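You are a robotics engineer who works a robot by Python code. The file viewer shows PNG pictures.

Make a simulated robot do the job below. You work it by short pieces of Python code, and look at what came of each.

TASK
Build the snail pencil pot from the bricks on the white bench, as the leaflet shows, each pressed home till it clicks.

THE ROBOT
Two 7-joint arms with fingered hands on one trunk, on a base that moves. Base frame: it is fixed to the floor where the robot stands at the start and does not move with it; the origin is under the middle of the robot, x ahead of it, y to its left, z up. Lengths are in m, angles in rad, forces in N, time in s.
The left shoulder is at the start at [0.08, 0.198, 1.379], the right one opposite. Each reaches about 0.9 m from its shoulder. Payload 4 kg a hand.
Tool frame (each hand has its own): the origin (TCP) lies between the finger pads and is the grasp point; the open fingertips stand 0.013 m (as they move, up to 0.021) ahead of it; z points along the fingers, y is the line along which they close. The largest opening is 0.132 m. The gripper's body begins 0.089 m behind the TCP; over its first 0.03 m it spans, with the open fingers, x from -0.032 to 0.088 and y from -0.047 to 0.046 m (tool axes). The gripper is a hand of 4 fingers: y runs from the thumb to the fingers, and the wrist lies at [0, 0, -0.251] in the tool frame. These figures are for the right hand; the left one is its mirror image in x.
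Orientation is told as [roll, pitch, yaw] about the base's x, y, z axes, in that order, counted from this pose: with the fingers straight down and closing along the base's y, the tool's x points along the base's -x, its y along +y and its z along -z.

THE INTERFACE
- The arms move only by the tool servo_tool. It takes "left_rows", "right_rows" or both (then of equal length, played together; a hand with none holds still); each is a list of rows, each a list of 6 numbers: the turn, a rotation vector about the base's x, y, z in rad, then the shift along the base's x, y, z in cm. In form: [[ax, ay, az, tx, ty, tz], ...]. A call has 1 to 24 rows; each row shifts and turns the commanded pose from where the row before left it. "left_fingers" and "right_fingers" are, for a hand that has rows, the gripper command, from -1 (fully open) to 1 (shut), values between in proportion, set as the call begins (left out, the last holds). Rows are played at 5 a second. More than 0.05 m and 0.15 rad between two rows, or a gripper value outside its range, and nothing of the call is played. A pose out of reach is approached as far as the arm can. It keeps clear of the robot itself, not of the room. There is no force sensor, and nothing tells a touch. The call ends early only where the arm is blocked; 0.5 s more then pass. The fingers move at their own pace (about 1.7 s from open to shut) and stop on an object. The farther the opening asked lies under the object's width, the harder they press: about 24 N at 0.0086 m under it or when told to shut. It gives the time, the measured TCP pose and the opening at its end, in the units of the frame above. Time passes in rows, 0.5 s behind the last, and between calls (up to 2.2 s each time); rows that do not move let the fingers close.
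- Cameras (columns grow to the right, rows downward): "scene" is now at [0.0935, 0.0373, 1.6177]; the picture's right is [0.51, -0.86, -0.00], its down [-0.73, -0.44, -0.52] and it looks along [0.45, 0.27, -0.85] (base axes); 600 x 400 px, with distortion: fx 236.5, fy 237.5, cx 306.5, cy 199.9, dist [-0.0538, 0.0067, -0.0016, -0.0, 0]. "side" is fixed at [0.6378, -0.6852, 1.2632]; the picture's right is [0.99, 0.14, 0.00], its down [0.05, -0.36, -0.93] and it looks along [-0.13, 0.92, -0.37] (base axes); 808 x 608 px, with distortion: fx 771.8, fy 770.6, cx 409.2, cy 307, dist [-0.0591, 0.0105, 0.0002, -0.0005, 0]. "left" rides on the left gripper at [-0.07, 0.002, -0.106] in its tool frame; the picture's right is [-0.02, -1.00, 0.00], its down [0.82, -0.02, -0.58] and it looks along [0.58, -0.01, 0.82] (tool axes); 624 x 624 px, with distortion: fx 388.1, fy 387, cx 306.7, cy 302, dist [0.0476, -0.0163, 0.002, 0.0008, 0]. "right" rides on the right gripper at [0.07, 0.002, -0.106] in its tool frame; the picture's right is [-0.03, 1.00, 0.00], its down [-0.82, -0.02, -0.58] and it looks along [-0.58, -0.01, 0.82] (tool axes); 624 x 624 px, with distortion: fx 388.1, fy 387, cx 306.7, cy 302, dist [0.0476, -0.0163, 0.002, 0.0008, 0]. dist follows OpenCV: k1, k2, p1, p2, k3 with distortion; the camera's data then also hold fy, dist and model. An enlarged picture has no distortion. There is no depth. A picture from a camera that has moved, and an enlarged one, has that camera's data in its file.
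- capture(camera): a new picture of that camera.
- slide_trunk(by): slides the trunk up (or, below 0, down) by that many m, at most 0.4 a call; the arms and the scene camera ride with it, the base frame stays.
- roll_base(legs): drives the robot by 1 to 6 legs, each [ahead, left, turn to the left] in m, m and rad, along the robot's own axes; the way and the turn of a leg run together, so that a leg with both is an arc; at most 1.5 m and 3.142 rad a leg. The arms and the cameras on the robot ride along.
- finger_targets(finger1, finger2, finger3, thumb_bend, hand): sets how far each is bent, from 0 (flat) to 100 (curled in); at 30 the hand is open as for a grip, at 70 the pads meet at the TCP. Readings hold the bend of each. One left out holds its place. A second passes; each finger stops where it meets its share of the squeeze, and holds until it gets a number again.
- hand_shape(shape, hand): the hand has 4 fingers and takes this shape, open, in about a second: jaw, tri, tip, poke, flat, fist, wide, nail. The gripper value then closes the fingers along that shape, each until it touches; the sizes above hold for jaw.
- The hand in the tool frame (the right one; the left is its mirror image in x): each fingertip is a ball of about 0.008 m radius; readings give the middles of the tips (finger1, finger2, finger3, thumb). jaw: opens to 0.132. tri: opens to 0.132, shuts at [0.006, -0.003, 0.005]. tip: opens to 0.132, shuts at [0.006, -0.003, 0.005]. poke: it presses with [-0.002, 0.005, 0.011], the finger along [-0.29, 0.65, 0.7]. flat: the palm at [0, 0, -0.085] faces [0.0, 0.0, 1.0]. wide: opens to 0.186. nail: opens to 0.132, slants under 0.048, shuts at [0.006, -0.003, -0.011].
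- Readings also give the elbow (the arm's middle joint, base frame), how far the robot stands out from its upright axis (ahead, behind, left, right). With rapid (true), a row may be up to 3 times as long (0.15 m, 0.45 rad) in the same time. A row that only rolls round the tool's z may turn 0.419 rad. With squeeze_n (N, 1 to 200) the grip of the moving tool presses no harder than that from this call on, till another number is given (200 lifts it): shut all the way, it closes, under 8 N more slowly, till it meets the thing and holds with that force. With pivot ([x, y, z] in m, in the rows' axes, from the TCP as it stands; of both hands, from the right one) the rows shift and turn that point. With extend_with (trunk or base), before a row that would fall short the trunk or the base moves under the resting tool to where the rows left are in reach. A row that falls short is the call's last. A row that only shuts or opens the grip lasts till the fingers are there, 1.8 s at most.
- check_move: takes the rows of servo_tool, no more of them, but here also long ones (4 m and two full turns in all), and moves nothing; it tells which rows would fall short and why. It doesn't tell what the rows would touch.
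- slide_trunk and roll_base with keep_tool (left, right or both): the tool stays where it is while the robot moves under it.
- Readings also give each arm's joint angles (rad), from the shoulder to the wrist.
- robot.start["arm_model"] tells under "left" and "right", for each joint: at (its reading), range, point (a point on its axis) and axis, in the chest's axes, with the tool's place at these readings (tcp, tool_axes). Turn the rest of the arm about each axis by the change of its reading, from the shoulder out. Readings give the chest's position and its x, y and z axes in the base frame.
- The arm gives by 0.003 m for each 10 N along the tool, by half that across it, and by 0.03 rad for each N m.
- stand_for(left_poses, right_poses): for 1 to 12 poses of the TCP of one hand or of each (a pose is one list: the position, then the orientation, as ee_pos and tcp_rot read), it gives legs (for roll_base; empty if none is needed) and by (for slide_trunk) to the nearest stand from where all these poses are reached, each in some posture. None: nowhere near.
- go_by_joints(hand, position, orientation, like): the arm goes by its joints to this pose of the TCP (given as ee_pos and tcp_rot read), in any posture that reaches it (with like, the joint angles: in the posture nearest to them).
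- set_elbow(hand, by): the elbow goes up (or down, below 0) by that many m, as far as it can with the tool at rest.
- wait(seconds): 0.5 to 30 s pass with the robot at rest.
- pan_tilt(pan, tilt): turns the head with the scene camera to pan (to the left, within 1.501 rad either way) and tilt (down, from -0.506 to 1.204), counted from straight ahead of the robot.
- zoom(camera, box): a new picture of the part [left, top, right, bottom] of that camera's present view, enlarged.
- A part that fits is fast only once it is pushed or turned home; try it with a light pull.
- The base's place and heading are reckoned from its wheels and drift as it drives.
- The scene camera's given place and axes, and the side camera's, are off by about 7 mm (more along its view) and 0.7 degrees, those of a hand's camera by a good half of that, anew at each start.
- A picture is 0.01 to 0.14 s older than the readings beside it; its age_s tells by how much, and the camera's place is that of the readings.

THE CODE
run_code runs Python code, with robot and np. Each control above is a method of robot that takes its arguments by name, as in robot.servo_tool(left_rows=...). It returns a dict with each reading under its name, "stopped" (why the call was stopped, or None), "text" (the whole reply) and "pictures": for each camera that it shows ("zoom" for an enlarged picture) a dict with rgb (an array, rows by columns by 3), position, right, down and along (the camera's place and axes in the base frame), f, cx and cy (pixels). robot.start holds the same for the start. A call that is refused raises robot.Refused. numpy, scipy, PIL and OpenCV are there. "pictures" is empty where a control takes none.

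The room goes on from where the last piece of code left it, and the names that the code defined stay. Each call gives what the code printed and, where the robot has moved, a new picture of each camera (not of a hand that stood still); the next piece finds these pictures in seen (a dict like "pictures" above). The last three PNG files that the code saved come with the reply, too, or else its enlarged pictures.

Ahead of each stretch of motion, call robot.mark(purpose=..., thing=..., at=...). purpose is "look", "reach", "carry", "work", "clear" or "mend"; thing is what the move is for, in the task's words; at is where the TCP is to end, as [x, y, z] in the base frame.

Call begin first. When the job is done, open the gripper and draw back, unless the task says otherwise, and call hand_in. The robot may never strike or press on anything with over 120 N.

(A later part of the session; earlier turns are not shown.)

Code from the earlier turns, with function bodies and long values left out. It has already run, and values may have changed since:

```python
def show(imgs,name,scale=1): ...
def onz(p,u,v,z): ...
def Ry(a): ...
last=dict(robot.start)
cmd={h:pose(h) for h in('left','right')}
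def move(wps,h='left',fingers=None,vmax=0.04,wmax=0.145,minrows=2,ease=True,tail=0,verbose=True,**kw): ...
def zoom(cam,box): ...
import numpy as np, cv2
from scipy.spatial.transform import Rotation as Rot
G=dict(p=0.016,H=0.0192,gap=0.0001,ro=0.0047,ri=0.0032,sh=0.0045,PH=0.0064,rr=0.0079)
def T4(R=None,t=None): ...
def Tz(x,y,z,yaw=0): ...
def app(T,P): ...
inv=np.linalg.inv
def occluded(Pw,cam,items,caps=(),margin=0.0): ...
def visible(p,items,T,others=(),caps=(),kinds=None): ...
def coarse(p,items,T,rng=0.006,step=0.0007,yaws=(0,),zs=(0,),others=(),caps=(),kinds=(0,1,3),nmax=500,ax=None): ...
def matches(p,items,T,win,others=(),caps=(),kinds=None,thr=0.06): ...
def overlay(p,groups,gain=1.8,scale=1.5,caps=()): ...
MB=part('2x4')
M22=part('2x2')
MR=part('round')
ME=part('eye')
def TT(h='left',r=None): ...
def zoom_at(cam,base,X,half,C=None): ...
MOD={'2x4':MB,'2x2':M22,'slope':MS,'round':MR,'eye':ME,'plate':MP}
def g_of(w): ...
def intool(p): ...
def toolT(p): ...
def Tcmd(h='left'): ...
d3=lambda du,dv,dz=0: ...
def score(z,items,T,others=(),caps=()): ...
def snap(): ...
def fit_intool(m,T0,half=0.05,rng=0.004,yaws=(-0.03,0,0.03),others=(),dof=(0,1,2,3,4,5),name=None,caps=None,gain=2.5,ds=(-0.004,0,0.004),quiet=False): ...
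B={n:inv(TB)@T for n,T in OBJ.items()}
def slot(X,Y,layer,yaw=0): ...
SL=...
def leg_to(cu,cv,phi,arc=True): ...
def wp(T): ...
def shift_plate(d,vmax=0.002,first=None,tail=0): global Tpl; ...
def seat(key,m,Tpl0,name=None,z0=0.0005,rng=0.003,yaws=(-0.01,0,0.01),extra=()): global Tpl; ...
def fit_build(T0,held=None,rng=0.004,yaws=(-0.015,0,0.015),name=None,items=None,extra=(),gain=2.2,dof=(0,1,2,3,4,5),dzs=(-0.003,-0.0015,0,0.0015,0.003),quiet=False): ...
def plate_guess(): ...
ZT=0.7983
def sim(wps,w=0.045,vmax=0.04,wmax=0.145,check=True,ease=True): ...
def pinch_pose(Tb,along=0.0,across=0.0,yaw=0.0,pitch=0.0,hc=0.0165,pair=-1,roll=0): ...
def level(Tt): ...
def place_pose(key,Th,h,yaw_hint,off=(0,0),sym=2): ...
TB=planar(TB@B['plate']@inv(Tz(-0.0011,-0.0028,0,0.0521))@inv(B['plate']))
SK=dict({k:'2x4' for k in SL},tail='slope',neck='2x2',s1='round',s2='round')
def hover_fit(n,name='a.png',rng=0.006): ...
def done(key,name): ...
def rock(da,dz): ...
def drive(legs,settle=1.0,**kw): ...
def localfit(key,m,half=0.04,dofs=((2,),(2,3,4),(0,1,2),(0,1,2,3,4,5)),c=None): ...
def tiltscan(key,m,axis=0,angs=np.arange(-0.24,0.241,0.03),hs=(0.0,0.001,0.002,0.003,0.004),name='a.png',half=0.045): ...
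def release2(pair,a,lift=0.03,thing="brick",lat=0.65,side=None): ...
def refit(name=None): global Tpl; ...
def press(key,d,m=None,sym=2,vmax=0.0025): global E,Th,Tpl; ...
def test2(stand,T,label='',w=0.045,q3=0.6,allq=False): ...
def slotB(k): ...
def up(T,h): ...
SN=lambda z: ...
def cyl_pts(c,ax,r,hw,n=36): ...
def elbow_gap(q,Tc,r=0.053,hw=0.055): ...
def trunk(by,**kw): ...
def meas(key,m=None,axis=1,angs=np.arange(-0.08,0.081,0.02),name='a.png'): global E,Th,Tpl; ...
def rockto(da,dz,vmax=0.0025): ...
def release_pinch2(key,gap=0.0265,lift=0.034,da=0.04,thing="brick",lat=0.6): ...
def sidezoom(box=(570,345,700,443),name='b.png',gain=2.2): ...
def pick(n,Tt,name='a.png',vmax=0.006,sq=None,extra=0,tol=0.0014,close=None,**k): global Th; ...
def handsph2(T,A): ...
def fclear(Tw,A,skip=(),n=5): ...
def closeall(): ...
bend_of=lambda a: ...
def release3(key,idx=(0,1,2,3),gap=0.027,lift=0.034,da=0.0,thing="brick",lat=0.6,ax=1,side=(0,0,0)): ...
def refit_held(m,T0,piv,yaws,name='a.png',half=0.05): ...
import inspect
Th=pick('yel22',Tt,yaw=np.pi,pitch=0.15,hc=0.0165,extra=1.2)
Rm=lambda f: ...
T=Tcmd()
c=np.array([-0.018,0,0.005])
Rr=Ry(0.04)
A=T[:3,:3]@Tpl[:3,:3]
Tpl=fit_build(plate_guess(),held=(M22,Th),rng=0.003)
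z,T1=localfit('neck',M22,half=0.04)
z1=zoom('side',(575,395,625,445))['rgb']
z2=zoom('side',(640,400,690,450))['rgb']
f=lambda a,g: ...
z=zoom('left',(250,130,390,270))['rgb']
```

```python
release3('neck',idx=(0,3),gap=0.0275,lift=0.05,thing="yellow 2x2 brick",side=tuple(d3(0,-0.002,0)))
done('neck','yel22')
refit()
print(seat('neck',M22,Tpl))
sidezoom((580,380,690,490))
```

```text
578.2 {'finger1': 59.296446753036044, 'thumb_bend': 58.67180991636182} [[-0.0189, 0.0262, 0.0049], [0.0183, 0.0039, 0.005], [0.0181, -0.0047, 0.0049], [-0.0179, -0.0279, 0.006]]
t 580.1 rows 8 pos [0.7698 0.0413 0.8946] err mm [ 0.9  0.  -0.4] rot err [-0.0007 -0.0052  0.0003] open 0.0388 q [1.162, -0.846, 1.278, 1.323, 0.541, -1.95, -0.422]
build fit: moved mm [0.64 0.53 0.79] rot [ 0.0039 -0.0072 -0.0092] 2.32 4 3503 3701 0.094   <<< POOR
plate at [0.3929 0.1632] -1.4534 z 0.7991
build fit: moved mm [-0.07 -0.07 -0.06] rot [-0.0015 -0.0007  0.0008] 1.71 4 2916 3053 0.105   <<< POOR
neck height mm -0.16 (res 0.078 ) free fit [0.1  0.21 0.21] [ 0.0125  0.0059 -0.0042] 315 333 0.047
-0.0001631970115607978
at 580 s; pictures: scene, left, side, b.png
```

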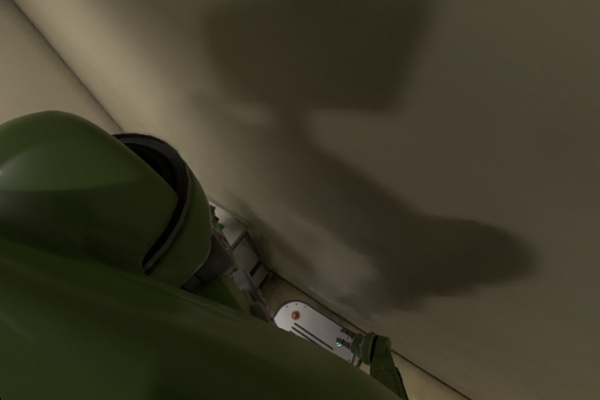

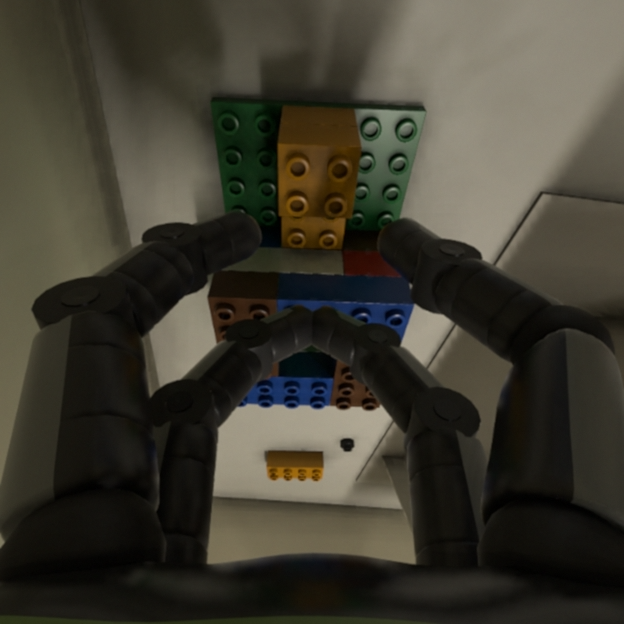

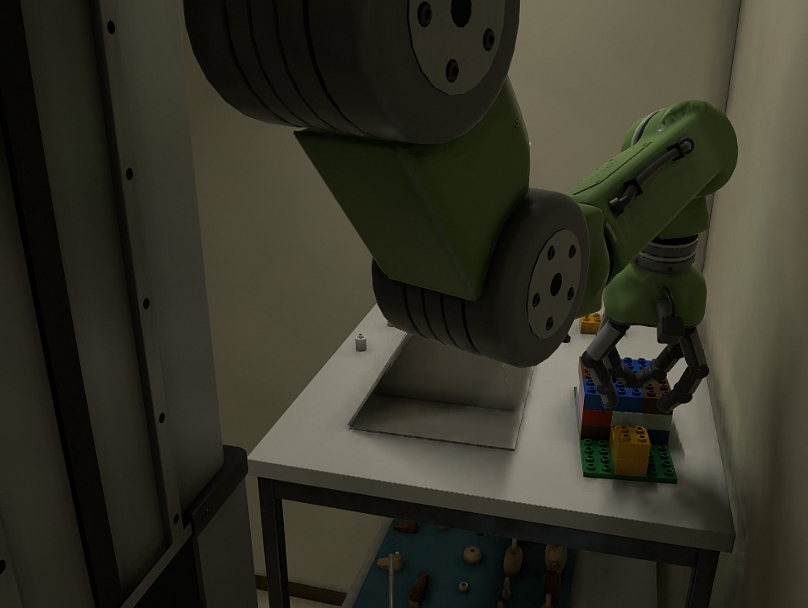

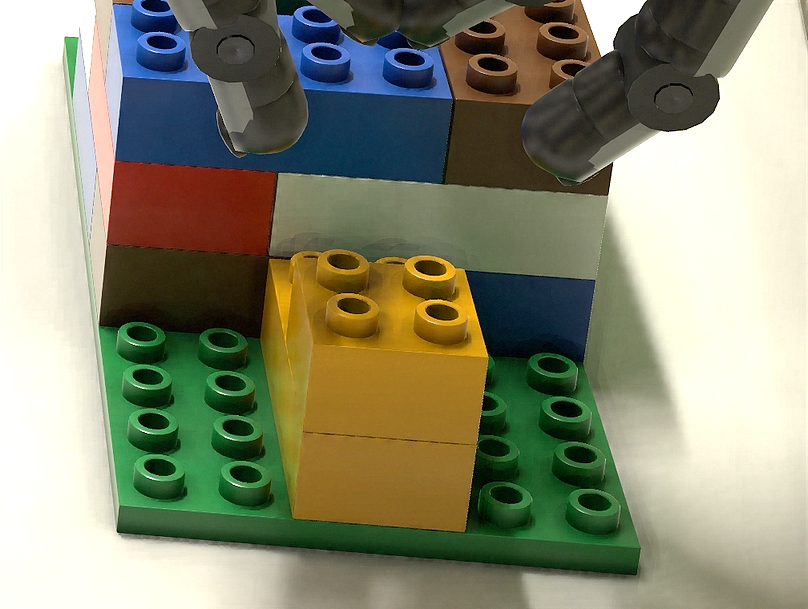

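```python
print(last['right_ee_pos'],last['right_elbow'],last['stands out'],last['chest position'])
for pit in (0.45,0.52):
    Tg=pinch_pose(B['yelA'],yaw=np.pi/2,pitch=pit,hc=0.017)
    print('pitch',pit,np.round(Tg[:3,3],3))
    fclear(TB@Tg,[0.046]*4,skip=('yelA',),n=5)
    for z in (1.31,1.29): test2(SN(z),Tg,'pick',q3=0.9)
    Th_=inv(Tg)@B['yelA']
    Tp=inv(TB)@place_pose('head',Th_,0,1.7)
    fclear(TB@Tp,[0.043,0.005,0.005,0.043],skip=('yelA',))
    for z in (1.36,1.40): test2((0.185,-0.452,0.42,z),Tp,'place S1',q3=0.9)
for n,pit in(('round2',0.15),('round2',0.3),('round1',0.3),('round1',0.4)):
    for yw in (1.57,1.75):
        Tg=pinch_pose(Tz(*B[n][:3,3]),yaw=yw,pitch=pit,hc=0.016)
        for z in (1.36,1.30): test2((0.185,-0.452,0.42,z),Tg,'%s p%.2f y%.2f z%.2f'%(n,pit,yw,z),q3=0.9,w=0.03)
```

```text
[0.6654, -0.6052, 0.6206] [0.469, -0.696, 1.0859] [0.275, 0.275, 0.533, 0.342] [0.5281, -0.437, 1.3701]
pitch 0.45 [0.356 0.469 0.828]
hand clearance mm {'bench': 8.2, 'black1': 25.8, 'leaflet': 37.0, 'black2': 50.2, 'wall': 79.8}
pick         r=0.58 D=0.630 err=0 q [ 1.43  0.8   0.44  0.04  0.11 -1.   -0.96] arm [ 84. 209.  67.] hand [ 85. 122.  49.]
pick         r=0.58 D=0.622 err=0 q [ 1.43  0.74  0.56  0.04  0.14 -1.07 -0.95] arm [ 84. 209.  63.] hand [ 85. 122.  49.]
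hand clearance mm {'l': 9.2, 'j': 12.3, 'neck': 21.0, 'e': 23.5, 'g': 25.3}
place S1     r=0.33 D=0.420 err=0 q [ 0.35 -0.48  0.9   1.36  0.21 -1.81 -0.11] arm [ 42. 580. 155.] hand [ 41. 494. 130.]
place S1     r=0.33 D=0.446 err=0 q [ 0.35 -0.49  0.9   1.23  0.13 -1.64 -0.13] arm [ 42. 580. 156.] hand [ 41. 494. 130.]
pitch 0.52 [0.356 0.468 0.829]
hand clearance mm {'bench': 8.2, 'black1': 24.6, 'leaflet': 36.9, 'black2': 50.5, 'wall': 79.4}
pick         r=0.56 D=0.618 err=0 q [ 1.42  0.66  0.61  0.04  0.06 -0.95 -0.95] arm [ 82. 225.  64.] hand [ 85. 123.  49.]
pick         r=0.56 D=0.610 err=0 q [ 1.42  0.61  0.71  0.04  0.09 -1.01 -0.94] arm [ 82. 225.  61.] hand [ 85. 123.  49.]
hand clearance mm {'l': 11.4, 'j': 14.2, 'neck': 21.0, 'e': 26.0, 'g': 27.7}
place S1     r=0.32 D=0.417 err=0 q [ 0.31 -0.52  0.9   1.37  0.11 -1.74 -0.09] arm [ 40. 596. 165.] hand [ 40. 495. 132.]
place S1     r=0.32 D=0.444 err=0 q [ 0.31 -0.52  0.9   1.24  0.04 -1.59 -0.1 ] arm [ 40. 596. 166.] hand [ 40. 495. 132.]
round2 p0.15 y1.57 z1.36 r=0.54 D=0.611 err=0 q [ 1.43  0.53  0.7   0.04  0.42 -1.34 -1.49] arm [256. 292. 102.] hand [417. 276.  16.]
round2 p0.15 y1.57 z1.30 r=0.54 D=0.584 err=0 q [ 1.43  0.4   0.9   0.18  0.51 -1.59 -1.38] arm [256. 292.  81.] hand [417. 276.  16.]
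round2 p0.15 y1.75 z1.36 r=0.54 D=0.610 err=0 q [ 1.42  0.53  0.71  0.04  0.39 -1.33 -1.29] arm [256. 291. 100.] hand [416. 275.  16.]
round2 p0.15 y1.75 z1.30 r=0.54 D=0.584 err=0 q [ 1.42  0.39  0.9   0.19  0.48 -1.59 -1.19] arm [256. 291.  78.] hand [416. 275.  16.]
round2 p0.30 y1.57 z1.36 r=0.50 D=0.582 err=0 q [ 1.45  0.25  0.9   0.23  0.45 -1.28 -1.54] arm [256. 330.  93.] hand [417. 281.  16.]
round2 p0.30 y1.57 z1.30 r=0.50 D=0.554 err=0 q [ 1.45  0.18  0.9   0.54  0.56 -1.59 -1.41] arm [256. 330.  71.] hand [417. 281.  16.]
round2 p0.30 y1.75 z1.36 r=0.50 D=0.580 err=0 q [ 1.43  0.23  0.9   0.25  0.39 -1.28 -1.32] arm [256. 329.  87.] hand [415. 278.  16.]
round2 p0.30 y1.75 z1.30 r=0.50 D=0.552 err=0 q [ 1.43  0.17  0.9   0.56  0.5  -1.58 -1.2 ] arm [256. 329.  65.] hand [415. 278.  16.]
round1 p0.30 y1.57 z1.36 r=0.59 D=0.659 err=153 q [ 1.38  1.17 -0.44  0.04  1.56 -0.09  2.99] arm [256. 342.  28.] hand [398. 186.  -0.]
round1 p0.30 y1.57 z1.30 r=0.59 D=0.634 err=0 q [ 1.37  0.9   0.36  0.05  0.4  -1.19 -1.49] arm [256. 235.  89.] hand [398. 186.  -0.]
round1 p0.30 y1.75 z1.36 r=0.59 D=0.658 err=9 q [ 1.35  1.06 -0.17  0.34  2.85  1.08  1.26] arm [256. 243.  89.] hand [397. 182.  -0.]
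round1 p0.30 y1.75 z1.30 r=0.59 D=0.633 err=0 q [ 1.35  0.88  0.38  0.04  0.33 -1.19 -1.27] arm [256. 234.  82.] hand [397. 182.  -0.]
round1 p0.40 y1.57 z1.36 r=0.56 D=0.641 err=1 q [ 1.38  0.87  0.21  0.12  0.37 -0.94 -1.62] arm [256. 260.  96.] hand [398. 187.  -0.]
round1 p0.40 y1.57 z1.30 r=0.56 D=0.614 err=0 q [ 1.38  0.65  0.66  0.04  0.41 -1.13 -1.53] arm [256. 259.  79.] hand [398. 187.  -0.]
round1 p0.40 y1.75 z1.36 r=0.56 D=0.639 err=0 q [ 1.35  0.84  0.25  0.1   0.26 -0.93 -1.35] arm [256. 258.  86.] hand [396. 184.  -1.]
round1 p0.40 y1.75 z1.30 r=0.56 D=0.613 err=0 q [ 1.35  0.64  0.68  0.04  0.31 -1.12 -1.29] arm [256. 258.  70.] hand [396. 184.  -1.]
at 580 s; pictures: none, as the robot has not moved
```

```python
Tg=pinch_pose(B['yelA'],yaw=np.pi/2,pitch=0.52,hc=0.017)
Th_=TB@up(Tg,0.036+0.068)
T0=Tcmd()
Rm=lambda f:Rot.from_rotvec(Rot.from_matrix(Th_[:3,:3]@T0[:3,:3].T).as_rotvec()*f).as_matrix()@T0[:3,:3]
wps=[(T0[:3,3]+d3(-0.003,0.02,0.018),Rm(0.05)),wp(Th_)]
ok=sim(wps,w=0.076)
if ok:
    robot.mark(purpose="reach",thing="yellow 2x4 brick",at=[float(x) for x in (TB@Tg)[:3,3]])
    r=move(wps,fingers=g_of(0.076))
    if not r['stopped']:
        Rk=cmd['left'][1];trunk(-0.068);cmd['left']=(cmd['left'][0],Rk)
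        Tt=hover_fit('yelA')
```

```text
rows 14 min clearance mm [wall,left wall,leaflet] arm [ 48. 225.  74.] @ [ 0 13  8] hand [ 36. 121.  69.] @ [ 0 13 13] ik 0.0 q end [ 1.42  0.54  0.53  0.52  0.21 -1.29 -0.9 ]
t 583.4 rows 14 pos [0.7712 0.4118 0.9312] err mm [-0.6 -1.6 -1.4] rot err [-0.004  -0.0027 -0.0002] open 0.0768 q [1.422, 0.531, 0.564, 0.496, 0.211, -1.29, -0.902]
trunk 584.7 None [0.5262, -0.436, 1.3043] [0.7707, 0.4124, 0.8646]
fit mm [-42.87   1.93  50.55] rot [-0.4152 -0.4141  1.535 ] 0.892 2.5 584 623 0.062
yelA vs map mm [ 1.  -0.1  1.2] -0.004
at 585 s; pictures: scene, right, left, side, a.png
```

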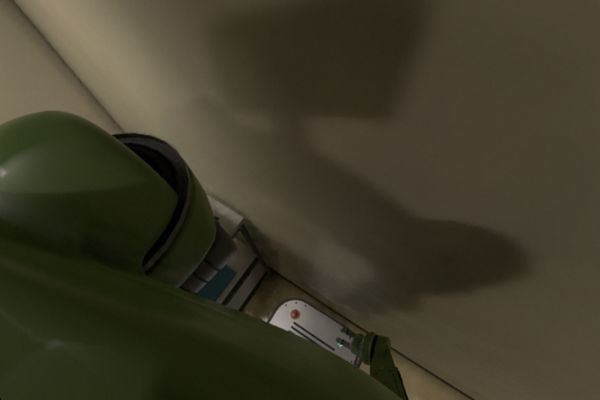

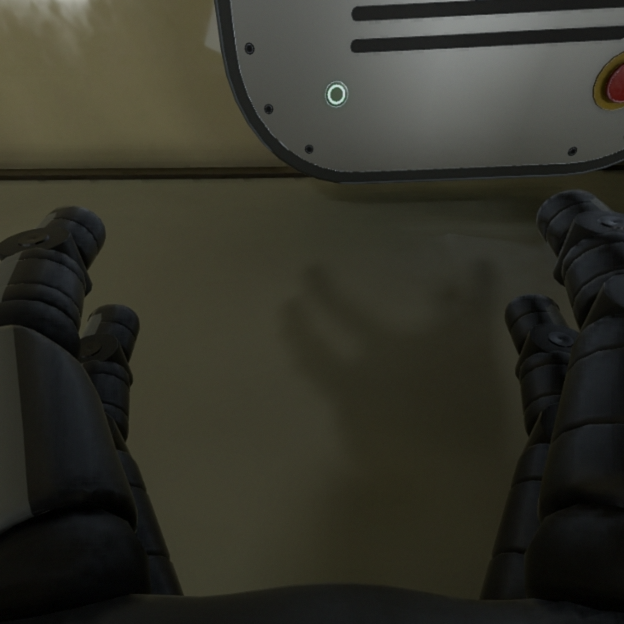

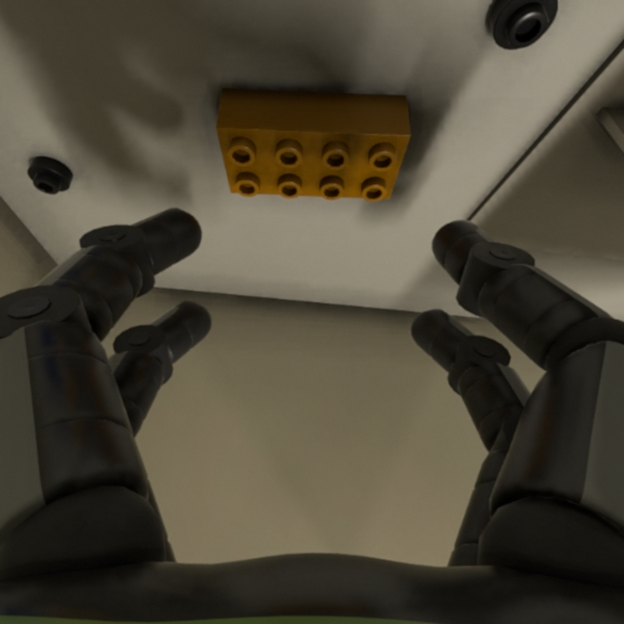

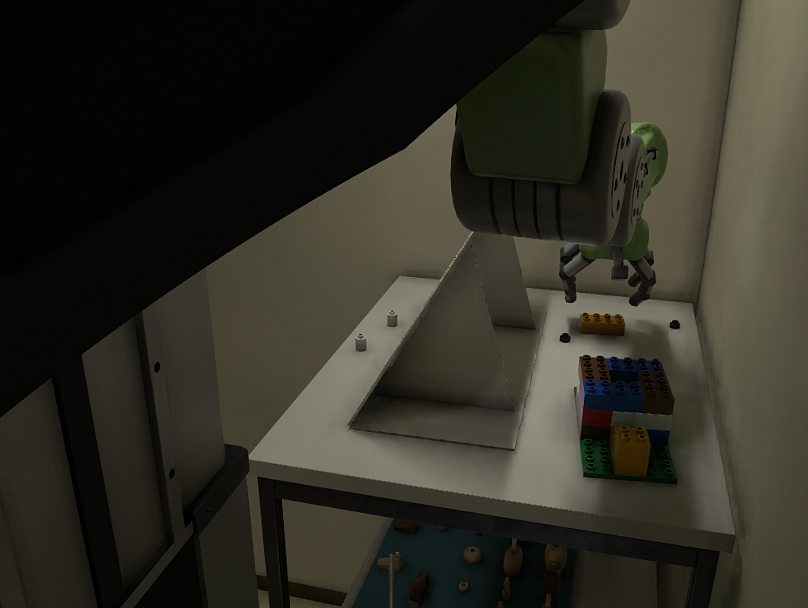

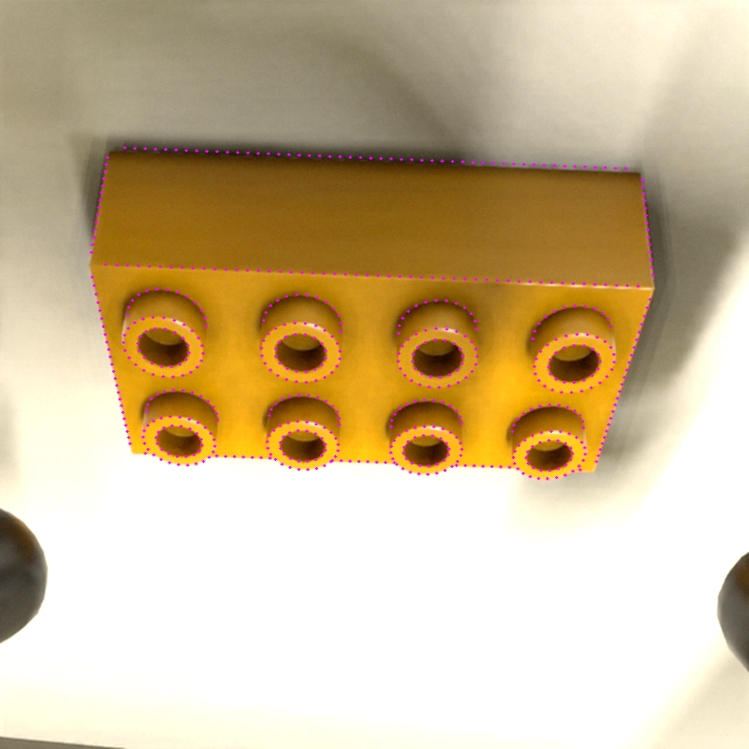

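```python
f=lambda a,g:np.clip(255*(a/255.*g)**0.7,0,255).astype(np.uint8)
zb1=zoom('left',(470,0,574,104));zb2=zoom('left',(0,122,104,226))
show(f(zb1['rgb'],3.5),'a.png');show(f(zb2['rgb'],3.5),'b.png')
print({k:(np.shape(v) if hasattr(v,'shape') else v) for k,v in ME.items()})
print({k:(np.shape(v) if hasattr(v,'shape') else v) for k,v in MR.items()})
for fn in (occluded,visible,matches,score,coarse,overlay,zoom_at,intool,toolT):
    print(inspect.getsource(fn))
```

```text
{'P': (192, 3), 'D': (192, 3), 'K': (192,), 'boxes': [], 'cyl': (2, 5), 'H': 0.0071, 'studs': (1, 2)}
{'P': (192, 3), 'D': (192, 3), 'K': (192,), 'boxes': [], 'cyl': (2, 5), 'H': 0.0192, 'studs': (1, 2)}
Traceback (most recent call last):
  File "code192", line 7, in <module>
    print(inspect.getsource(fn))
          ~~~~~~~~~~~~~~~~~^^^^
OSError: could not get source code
at 585 s; pictures: a.png, b.png
```

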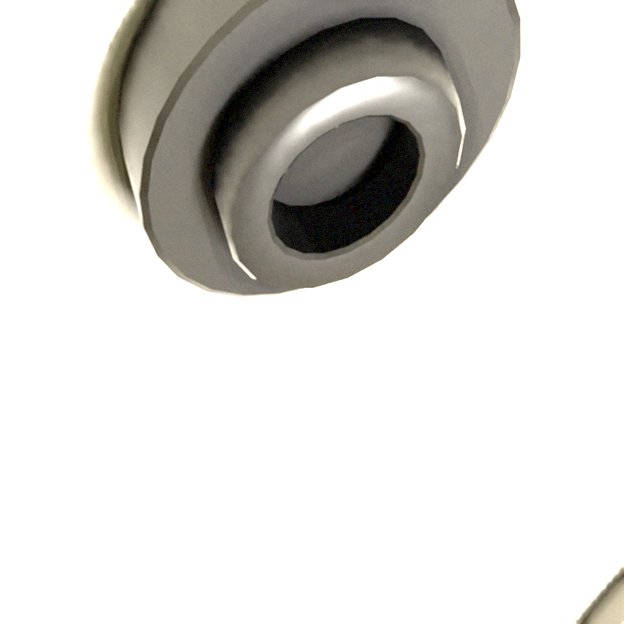

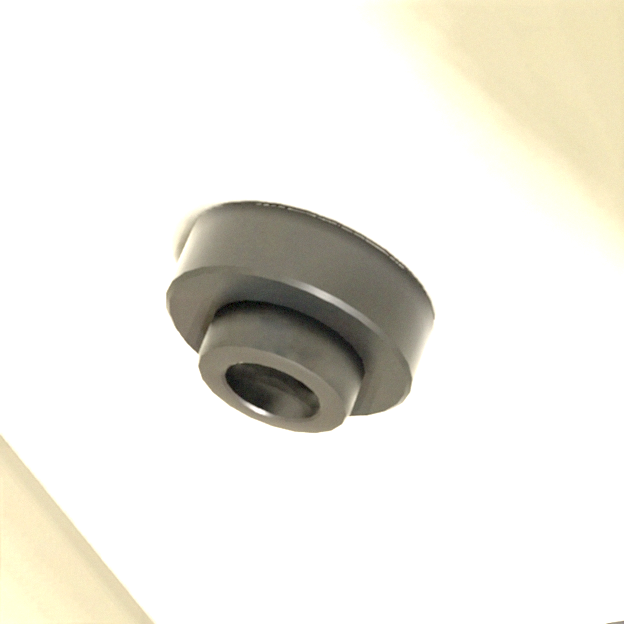

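```python
print(ME['cyl'],MR['cyl'])
import collections
print(collections.Counter((int(k),round(float(z),5),round(float(np.hypot(*p[:2])),5)) for k,z,p in zip(ME['K'],ME['P'][:,2],ME['P'])))
def eye_model(H,r=0.0079):
    m={k:(v.copy() if hasattr(v,'copy') else v) for k,v in ME0.items()}
    d=H-ME0['H'];P=m['P'];P[P[:,2]>0.001,2]+=d
    rr=np.hypot(P[:,0],P[:,1]);sel=rr>0.007;P[sel,:2]*=(r/rr[sel])[:,None]
    c=m['cyl']
    for row in c:
        for j in range(5):
            if abs(row[j]-ME0['H'])<1e-6 or abs(row[j]-ME0['H']-G['sh'])<1e-6:row[j]+=d
            elif abs(row[j]-0.0079)<1e-6:row[j]=r
    m['H']=H;return m
ME0=ME
Ttb=inv(TT())@TB
# bench plane height from the yellow brick fit
for H in (0.0058,0.0064,0.0071):
  for r_ in (0.0077,0.0079):
    m=eye_model(H,r_)
    T=fit_intool(m,Ttb@B['black2'],half=0.02,rng=0.008,yaws=(0,),dof=(0,1,2),ds=(-0.004,0,0.004),name='a.png' if (H==0.0064 and r_==0.0079) else None)
    print(H,r_,np.round((inv(Ttb)@T)[:3,3],4))
```

```text
[[0.     0.     0.0079 0.     0.0071]
 [0.     0.     0.0046 0.0071 0.0115]] [[0.     0.     0.0079 0.     0.0192]
 [0.     0.     0.0046 0.0192 0.0235]]
Counter({(3, 0.0071, 0.0079): 48, (5, 0.0, 0.0079): 48, (0, 0.01145, 0.0046): 36, (2, 0.0071, 0.0046): 36, (1, 0.01145, 0.00295): 24})
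fit mm [-19.44 114.09  62.44] rot [-0.4379 -0.3852  1.6671] 1.13 3.73 138 142 0.064
0.0058 0.0077 [0.466  0.4962 0.801 ]
fit mm [-18.41 115.97  65.24] rot [-0.4379 -0.3852  1.6671] 1.117 3.73 137 142 0.052
0.0058 0.0079 [0.4676 0.4987 0.7991]
fit mm [-18.81 115.76  65.4 ] rot [-0.4379 -0.3852  1.6671] 1.136 3.63 137 142 0.057
0.0064 0.0077 [0.4674 0.4984 0.7987]
fit mm [-18.01 117.28  67.66] rot [-0.4379 -0.3852  1.6671] 1.146 3.72 139 142 0.051
0.0064 0.0079 [0.4687 0.5005 0.7972]
fit mm [-19.51 115.19  65.17] rot [-0.4379 -0.3852  1.6671] 1.139 3.75 118 142 0.047
0.0071 0.0077 [0.4669 0.4977 0.7986]
fit mm [-18.58 116.92  67.74] rot [-0.4379 -0.3852  1.6671] 1.141 3.65 123 142 0.037
0.0071 0.0079 [0.4684 0.5    0.7968]
at 585 s; pictures: a.png
```

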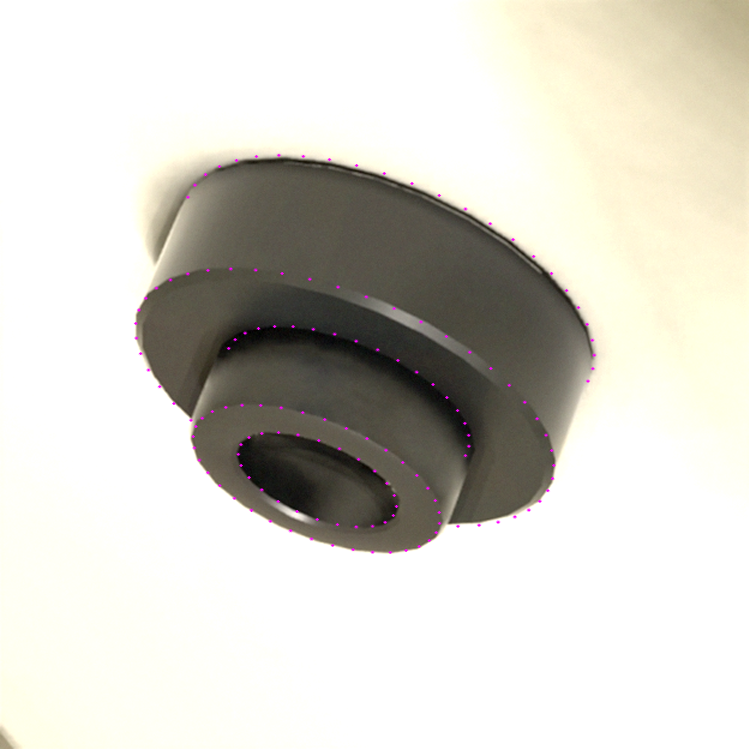

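```python
ME=eye_model(0.0064,0.00775);MOD['eye']=ME
SL['e1']=slot(11.5,1.5,4);SL['e2']=slot(11.5,4.5,4);SK['e1']=SK['e2']='eye'
p=seen['left']
for px in ((2,198),(30,230),(56,260),(200,290),(400,312)):
    print(px,np.round(app(inv(TB),onz(p,px[0],px[1],ZT+0.001)),4))
B['black2']=Tz(0.4662,0.4976,ZT)
Th=pick('yelA',Tt,yaw=np.pi/2,pitch=0.52,hc=0.0165,extra=1.2)
```

```text
(2, 198) [0.491  0.5251 0.7993]
(30, 230) [0.4903 0.5508 0.7993]
(56, 260) [0.4895 0.5817 0.7993]
(200, 290) [0.4078 0.607  0.7993]
(400, 312) [0.2576 0.6168 0.7993]
t 586.7 rows 7 pos [0.7732 0.4135 0.8281] err mm [ 1.  -0.4 -0.6] rot err [-0.004  -0.0009  0.0051] open 0.0768 q [1.419, 0.602, 0.408, 0.483, 0.161, -1.169, -0.922]
fit mm [-24.18  -0.4   18.97] rot [-0.4128 -0.4115  1.5343] 0.942 2.3 563 611 0.077
part off by mm (base axes) [-0.4  1.6  1.3]
grip 588.0 0.0576 [[-0.0178, 0.0384, 0.0059], [0.0178, 0.0309, 0.0059], [0.018, -0.031, 0.0061], [-0.0187, -0.0406, 0.0052]] [51.0, 56.0, 56.0, 50.0] None
[[-0.0178, 0.0384, 0.0059], [0.0174, 0.0108, 0.0065], [0.0179, -0.0112, 0.0058], [-0.0197, -0.0385, 0.0048]] [51.0, 68.0, 68.0, 50.0]
fit mm [-24.72  -0.22  17.74] rot [-0.4358 -0.436   1.5294] 0.901 2.02 547 593 0.08
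tips in part [[38.6, -0.3, 13.7], [10.9, 29.9, 31.8], [-11.1, 29.9, 32.6], [-38.3, -2.7, 13.6]]
at 589 s; pictures: scene, left, side, a.png
```

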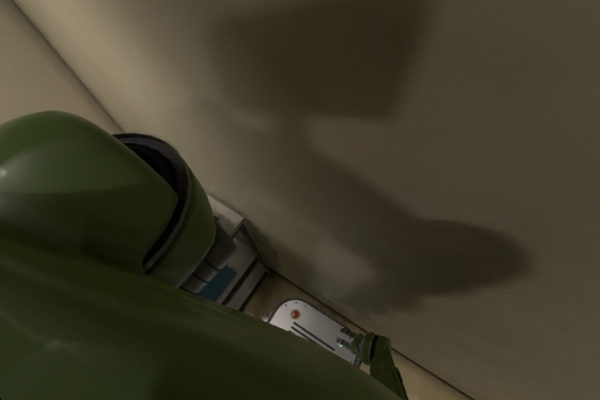

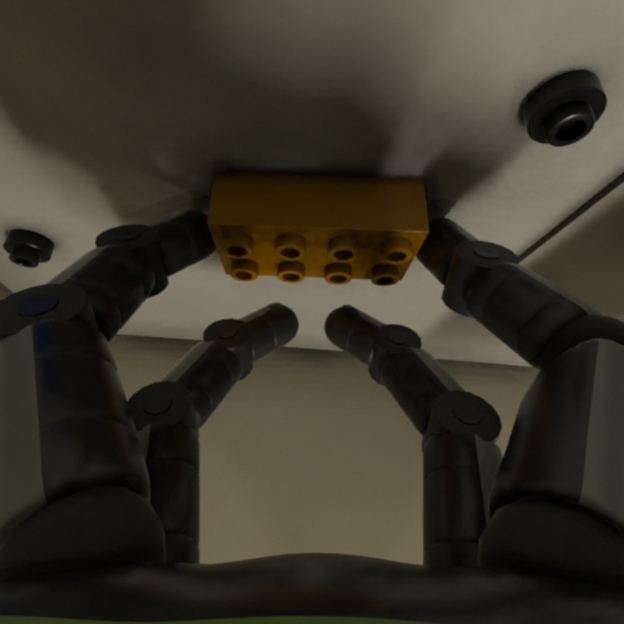

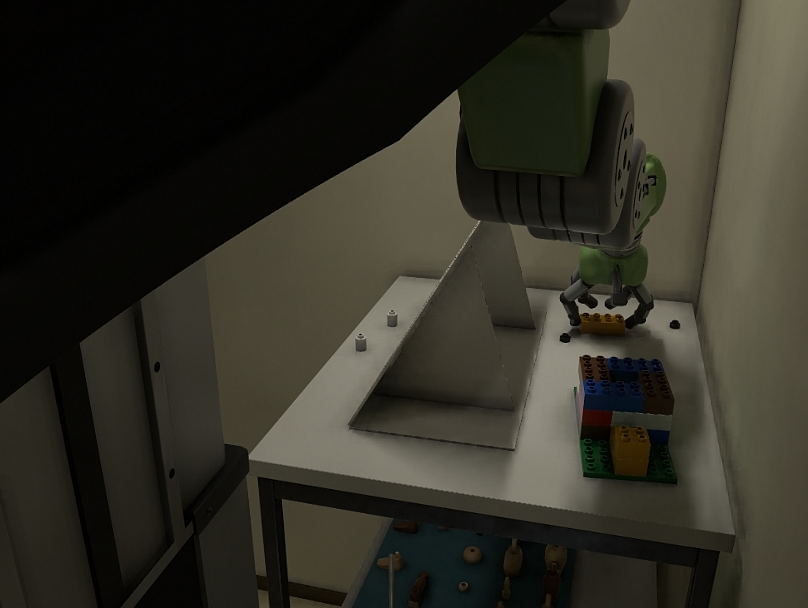

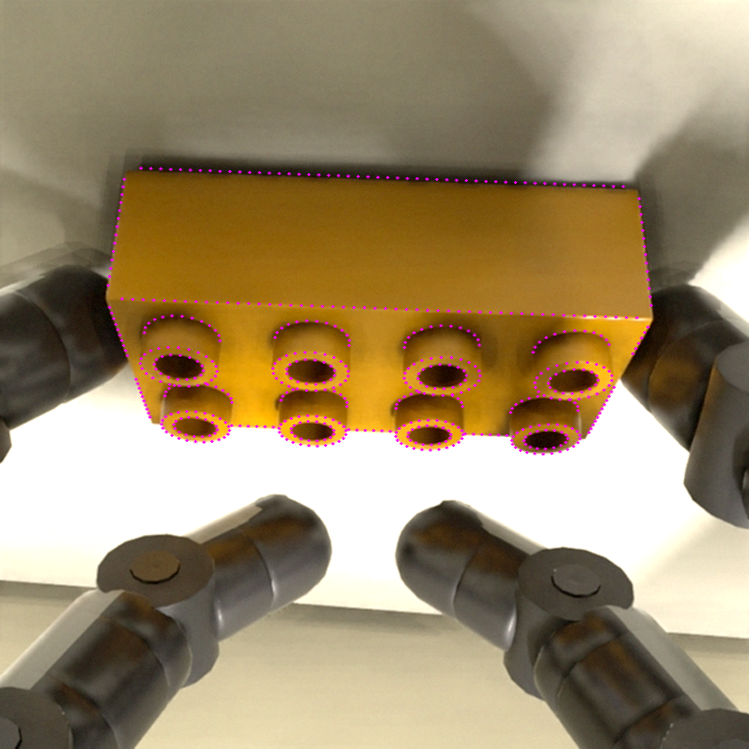

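```python
Ttb=inv(TT())@TB
T=fit_intool(ME,Ttb@B['black1'],half=0.02,rng=0.008,yaws=(0,),dof=(0,1,2),ds=(-0.004,0,0.004))
print(np.round((inv(Ttb)@T)[:3,3],4), np.round((inv(Ttb)@Th)[:3,3],4))
import linecache
ks=[k for k in linecache.cache if k.startswith('code')]
print(len(ks),ks[:3])
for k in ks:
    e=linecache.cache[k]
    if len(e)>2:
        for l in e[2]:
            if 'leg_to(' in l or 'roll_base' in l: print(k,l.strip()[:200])
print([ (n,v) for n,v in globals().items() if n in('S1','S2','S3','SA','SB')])
```

```text
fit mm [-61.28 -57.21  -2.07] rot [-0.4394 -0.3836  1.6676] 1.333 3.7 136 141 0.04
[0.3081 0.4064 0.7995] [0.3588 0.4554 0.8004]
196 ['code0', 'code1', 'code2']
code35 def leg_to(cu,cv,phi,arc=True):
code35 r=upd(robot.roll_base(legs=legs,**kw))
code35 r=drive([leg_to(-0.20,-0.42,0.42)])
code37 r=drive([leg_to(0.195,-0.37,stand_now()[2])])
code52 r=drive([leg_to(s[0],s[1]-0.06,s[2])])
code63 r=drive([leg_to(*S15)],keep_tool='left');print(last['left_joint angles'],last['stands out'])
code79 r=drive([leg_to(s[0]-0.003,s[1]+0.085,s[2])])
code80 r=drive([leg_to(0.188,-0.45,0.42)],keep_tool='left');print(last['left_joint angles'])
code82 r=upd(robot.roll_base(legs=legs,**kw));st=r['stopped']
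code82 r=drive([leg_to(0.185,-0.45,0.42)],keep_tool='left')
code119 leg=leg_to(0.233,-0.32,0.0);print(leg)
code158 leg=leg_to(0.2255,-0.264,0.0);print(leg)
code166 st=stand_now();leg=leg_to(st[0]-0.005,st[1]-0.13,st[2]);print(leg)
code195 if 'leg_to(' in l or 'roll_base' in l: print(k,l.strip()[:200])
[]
at 589 s; pictures: 1540_zoom.png
```

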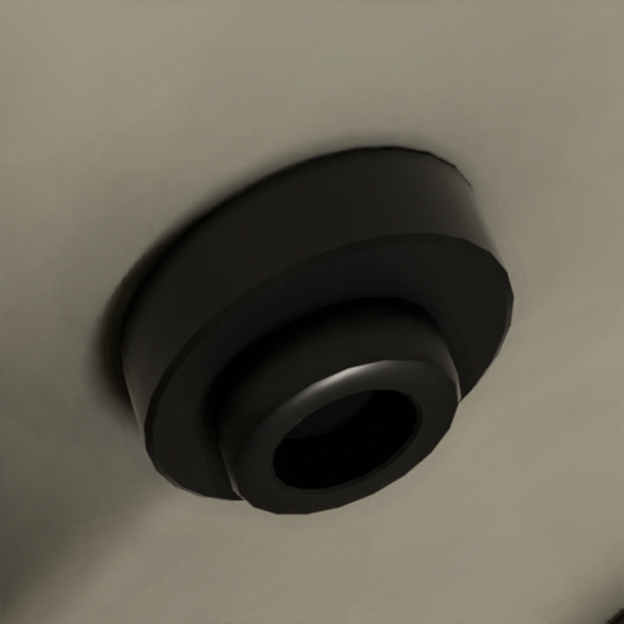

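```python
B['black1']=Tz(0.3075,0.4062,ZT)
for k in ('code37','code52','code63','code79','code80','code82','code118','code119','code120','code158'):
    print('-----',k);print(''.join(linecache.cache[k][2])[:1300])
```

```text
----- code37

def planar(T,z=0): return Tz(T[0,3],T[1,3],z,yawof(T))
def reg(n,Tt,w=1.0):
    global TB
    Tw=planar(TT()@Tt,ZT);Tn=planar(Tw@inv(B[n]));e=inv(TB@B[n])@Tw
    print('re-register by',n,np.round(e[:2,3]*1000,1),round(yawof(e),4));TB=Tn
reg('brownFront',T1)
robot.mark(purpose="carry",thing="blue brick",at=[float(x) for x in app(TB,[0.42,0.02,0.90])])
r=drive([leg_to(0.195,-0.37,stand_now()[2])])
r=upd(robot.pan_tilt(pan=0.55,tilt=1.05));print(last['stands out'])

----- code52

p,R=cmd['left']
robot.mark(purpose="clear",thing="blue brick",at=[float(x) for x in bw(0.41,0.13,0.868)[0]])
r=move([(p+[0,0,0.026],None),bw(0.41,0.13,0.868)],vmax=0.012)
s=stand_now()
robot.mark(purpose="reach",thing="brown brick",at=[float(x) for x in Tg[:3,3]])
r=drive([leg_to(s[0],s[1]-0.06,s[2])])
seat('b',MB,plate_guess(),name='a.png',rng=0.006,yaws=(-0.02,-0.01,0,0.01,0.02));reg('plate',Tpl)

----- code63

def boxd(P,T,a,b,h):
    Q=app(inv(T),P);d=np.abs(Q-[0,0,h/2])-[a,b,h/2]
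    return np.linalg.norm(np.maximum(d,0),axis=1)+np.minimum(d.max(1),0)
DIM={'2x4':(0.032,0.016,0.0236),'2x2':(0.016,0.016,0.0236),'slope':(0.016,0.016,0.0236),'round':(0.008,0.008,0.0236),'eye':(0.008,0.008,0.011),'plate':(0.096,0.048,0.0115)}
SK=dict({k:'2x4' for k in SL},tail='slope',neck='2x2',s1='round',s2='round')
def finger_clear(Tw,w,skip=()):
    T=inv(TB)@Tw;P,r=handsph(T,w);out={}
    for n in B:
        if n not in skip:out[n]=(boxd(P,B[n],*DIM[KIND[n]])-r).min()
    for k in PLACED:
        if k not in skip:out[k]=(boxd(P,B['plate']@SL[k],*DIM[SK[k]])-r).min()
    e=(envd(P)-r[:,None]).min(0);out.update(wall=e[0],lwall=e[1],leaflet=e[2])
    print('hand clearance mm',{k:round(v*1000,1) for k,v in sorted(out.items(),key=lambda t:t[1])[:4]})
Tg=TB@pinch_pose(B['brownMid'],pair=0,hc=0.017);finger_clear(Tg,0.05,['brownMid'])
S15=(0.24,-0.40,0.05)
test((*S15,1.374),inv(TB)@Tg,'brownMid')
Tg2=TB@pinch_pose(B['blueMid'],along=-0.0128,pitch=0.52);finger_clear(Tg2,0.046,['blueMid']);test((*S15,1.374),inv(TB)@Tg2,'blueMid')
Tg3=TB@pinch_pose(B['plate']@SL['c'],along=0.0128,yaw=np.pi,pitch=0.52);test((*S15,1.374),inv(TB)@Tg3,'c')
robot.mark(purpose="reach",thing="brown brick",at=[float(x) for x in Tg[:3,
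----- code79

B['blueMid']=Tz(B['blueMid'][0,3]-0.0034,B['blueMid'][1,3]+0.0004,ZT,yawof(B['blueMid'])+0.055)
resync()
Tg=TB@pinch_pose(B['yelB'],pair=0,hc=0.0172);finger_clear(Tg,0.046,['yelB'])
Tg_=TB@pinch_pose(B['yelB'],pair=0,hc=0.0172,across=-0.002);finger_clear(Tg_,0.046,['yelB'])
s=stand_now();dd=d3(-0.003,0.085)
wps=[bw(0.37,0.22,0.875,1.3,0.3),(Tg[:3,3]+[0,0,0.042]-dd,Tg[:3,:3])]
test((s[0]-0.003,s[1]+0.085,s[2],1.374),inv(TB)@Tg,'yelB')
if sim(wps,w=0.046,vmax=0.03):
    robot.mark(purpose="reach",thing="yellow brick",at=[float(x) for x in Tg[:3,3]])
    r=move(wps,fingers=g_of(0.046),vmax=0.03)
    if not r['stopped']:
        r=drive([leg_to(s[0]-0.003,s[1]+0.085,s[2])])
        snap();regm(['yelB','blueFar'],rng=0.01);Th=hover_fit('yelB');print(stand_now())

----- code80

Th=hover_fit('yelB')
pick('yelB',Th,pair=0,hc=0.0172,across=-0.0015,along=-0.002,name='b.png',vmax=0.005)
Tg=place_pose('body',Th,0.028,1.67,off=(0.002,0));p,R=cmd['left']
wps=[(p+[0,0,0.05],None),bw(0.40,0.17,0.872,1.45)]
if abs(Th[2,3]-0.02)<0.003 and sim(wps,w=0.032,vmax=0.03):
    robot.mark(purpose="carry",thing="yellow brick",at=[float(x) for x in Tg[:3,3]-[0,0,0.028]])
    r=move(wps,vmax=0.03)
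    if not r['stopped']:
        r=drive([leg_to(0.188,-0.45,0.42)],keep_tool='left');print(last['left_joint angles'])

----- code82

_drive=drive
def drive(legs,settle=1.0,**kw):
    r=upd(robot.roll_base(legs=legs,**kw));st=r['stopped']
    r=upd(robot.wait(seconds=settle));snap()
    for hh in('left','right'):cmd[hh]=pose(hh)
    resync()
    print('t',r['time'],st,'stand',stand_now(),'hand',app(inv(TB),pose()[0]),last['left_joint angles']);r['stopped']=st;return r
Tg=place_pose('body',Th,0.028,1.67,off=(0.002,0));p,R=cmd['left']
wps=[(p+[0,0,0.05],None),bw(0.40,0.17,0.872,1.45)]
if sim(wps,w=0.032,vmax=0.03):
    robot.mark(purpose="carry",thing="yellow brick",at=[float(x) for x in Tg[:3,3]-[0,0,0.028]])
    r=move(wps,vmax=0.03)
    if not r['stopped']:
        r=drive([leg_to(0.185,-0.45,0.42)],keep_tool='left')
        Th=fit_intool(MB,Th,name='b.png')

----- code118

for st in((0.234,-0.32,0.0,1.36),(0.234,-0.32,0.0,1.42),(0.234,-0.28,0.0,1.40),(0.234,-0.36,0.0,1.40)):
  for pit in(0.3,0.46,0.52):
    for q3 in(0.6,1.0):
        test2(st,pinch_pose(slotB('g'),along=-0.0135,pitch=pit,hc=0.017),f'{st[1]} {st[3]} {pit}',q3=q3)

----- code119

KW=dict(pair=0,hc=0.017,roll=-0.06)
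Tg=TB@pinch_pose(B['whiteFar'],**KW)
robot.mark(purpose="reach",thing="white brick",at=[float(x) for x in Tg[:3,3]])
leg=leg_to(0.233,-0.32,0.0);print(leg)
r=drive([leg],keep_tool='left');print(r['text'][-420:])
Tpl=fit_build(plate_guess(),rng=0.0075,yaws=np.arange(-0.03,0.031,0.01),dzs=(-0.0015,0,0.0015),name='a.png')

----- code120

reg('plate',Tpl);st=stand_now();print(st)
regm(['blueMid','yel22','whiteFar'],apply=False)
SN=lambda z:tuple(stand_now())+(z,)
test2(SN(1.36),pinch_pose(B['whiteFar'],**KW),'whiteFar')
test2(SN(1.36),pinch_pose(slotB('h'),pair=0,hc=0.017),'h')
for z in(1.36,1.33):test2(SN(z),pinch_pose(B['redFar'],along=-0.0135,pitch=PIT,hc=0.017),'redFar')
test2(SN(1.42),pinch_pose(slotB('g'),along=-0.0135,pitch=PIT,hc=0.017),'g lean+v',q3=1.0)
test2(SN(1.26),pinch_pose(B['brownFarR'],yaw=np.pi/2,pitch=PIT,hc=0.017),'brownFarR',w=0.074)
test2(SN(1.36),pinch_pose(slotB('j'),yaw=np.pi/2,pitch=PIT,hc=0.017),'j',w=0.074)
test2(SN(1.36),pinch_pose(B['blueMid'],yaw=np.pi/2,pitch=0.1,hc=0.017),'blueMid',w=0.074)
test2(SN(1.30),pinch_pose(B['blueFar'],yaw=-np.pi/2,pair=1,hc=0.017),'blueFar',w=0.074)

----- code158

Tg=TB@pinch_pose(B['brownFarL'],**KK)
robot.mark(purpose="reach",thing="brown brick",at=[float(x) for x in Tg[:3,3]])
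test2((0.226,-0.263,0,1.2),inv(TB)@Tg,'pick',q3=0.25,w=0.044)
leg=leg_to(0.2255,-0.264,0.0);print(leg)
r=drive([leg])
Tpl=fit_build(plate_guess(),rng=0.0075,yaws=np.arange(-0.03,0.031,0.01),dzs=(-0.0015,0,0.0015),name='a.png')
at 589 s; pictures: none, as the robot has not moved
```

```python
Tp=place_pose('head',Th,0,1.7)
robot.mark(purpose="carry",thing="yellow 2x4 brick",at=[float(x) for x in Tp[:3,3]])
Rk=cmd['left'][1];trunk(0.056);cmd['left']=(cmd['left'][0],Rk)
print(last['left_fingertips'])
Th=fit_intool(MB,Th,name='a.png')
print('tips in part',np.round(app(inv(Th),np.array(last['left_fingertips']))*1000,1).tolist())
Tv=place_pose('head',Th,0.045,1.7,off=(-0.15,-0.005))
print(np.round((inv(TB)@Tv)[:3,3],3),np.round((inv(TB)@Tv@Th)[:3,3],3))
p,R=cmd['left']
wps=[(p+(Tv[:3,3]-p)*[0.45,0.45,0.95],Tv[:3,:3]),wp(Tv)]
ok=sim(wps,w=0.06,vmax=0.035)
```

```text
trunk 590.5 None [0.5268, -0.4354, 1.3586] [0.7741, 0.4135, 0.8838]
[[-0.0186, 0.0378, 0.0053], [0.0177, 0.0047, 0.0043], [0.0178, -0.0059, 0.0037], [-0.019, -0.0369, 0.0048]]
fit mm [-24.58   0.25  17.82] rot [-0.4415 -0.4328  1.5274] 0.878 1.79 554 585 0.089
tips in part [[37.6, -1.5, 13.6], [4.5, 28.7, 33.8], [-6.1, 28.5, 34.4], [-37.1, -2.3, 14.2]]
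[0.378 0.243 0.917] [0.38  0.232 0.889]
rows 11 min clearance mm [wall,left wall,leaflet] arm [ 60. 232.  63.] @ [10  0  2] hand [ 59. 130.  63.] @ [10  0  0] ik 0.0 q end [ 1.26 -0.5   0.99  1.36  0.25 -1.6  -0.68]
at 590 s; pictures: scene, right, left, side, a.png
```

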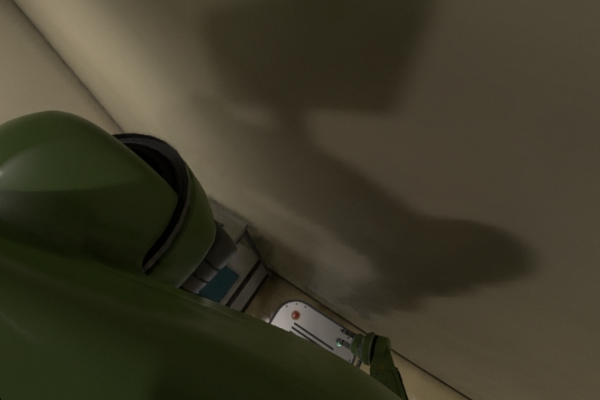

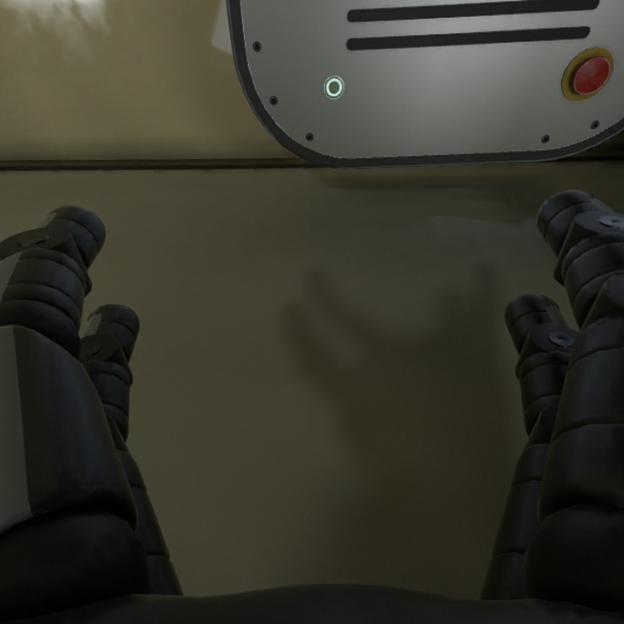

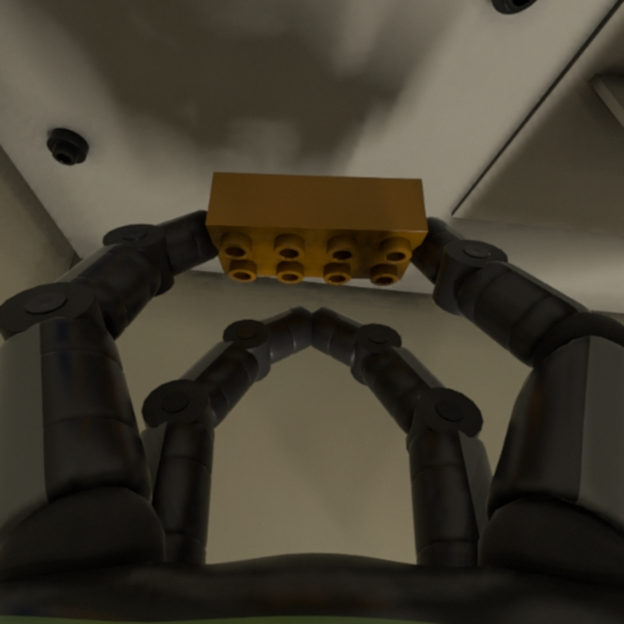

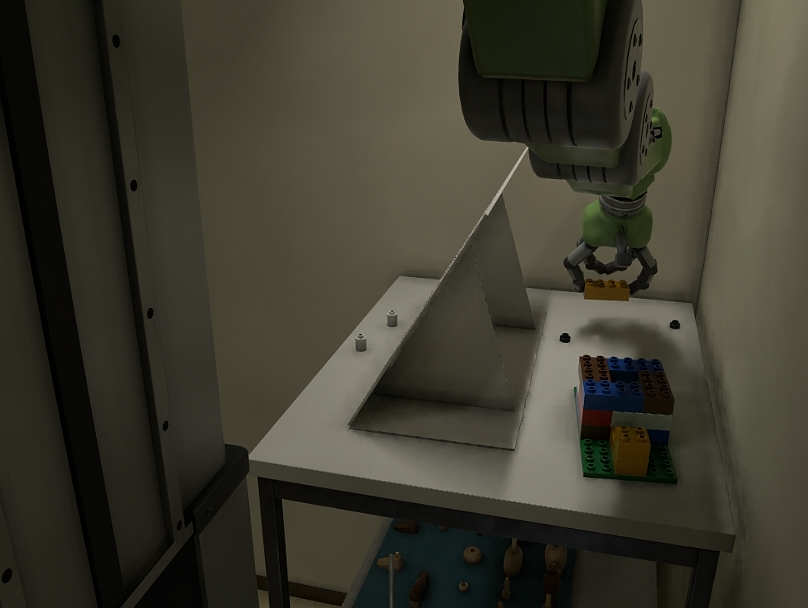

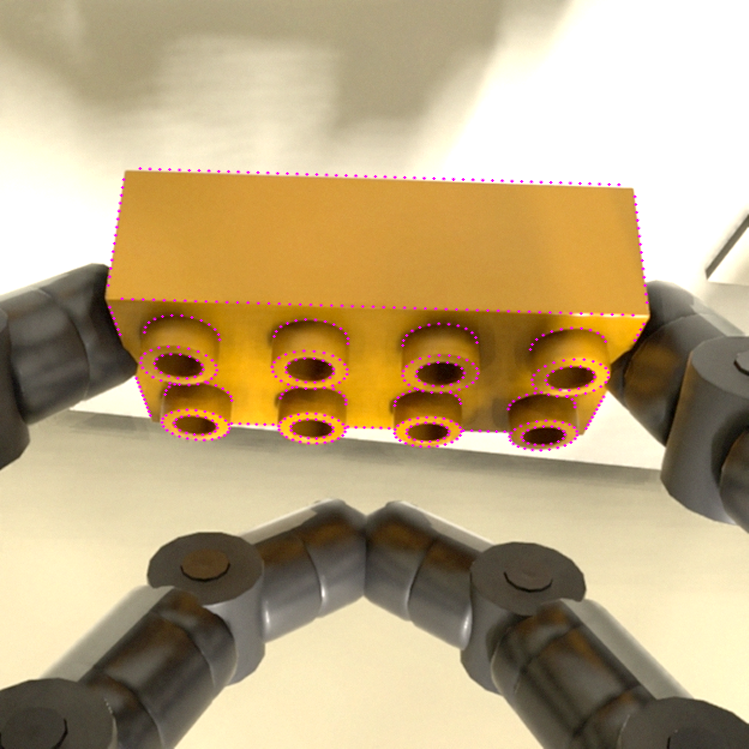

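```python
r=move(wps,vmax=0.035)
if not r['stopped']:
    Rk=cmd['left'][1]
    r=drive([leg_to(0.185,-0.452,0.42)],keep_tool='left')
    Th=fit_intool(MB,Th,name='b.png')
    Tpl=fit_build(plate_guess(),held=(MB,Th),rng=0.0075,yaws=np.arange(-0.03,0.031,0.01),dzs=(-0.0015,0,0.0015),name='a.png')
```

```text
t 592.9 rows 11 pos [0.7667 0.1856 0.9179] err mm [ 1.1 -2.3  1. ] rot err [-0.0008 -0.0024 -0.0012] open 0.0374 q [1.262, -0.531, 1.044, 1.323, 0.243, -1.578, -0.693]
t 597.9 None stand [ 0.1847 -0.4549  0.4065] hand [0.3849 0.2406 0.919 ] [0.597, -0.225, 0.986, 1.033, 0.134, -1.614, -0.41]
fit mm [-24.65   0.25  17.92] rot [-0.4382 -0.432   1.5278] 1.038 2.65 523 584 0.086
build fit: moved mm [3.03 3.47 1.61] rot [ 0.0019 -0.0032 -0.0089] 3.34 2 1194 1221 0.048
at 598 s; pictures: scene, right, left, side, b.png, a.png
```

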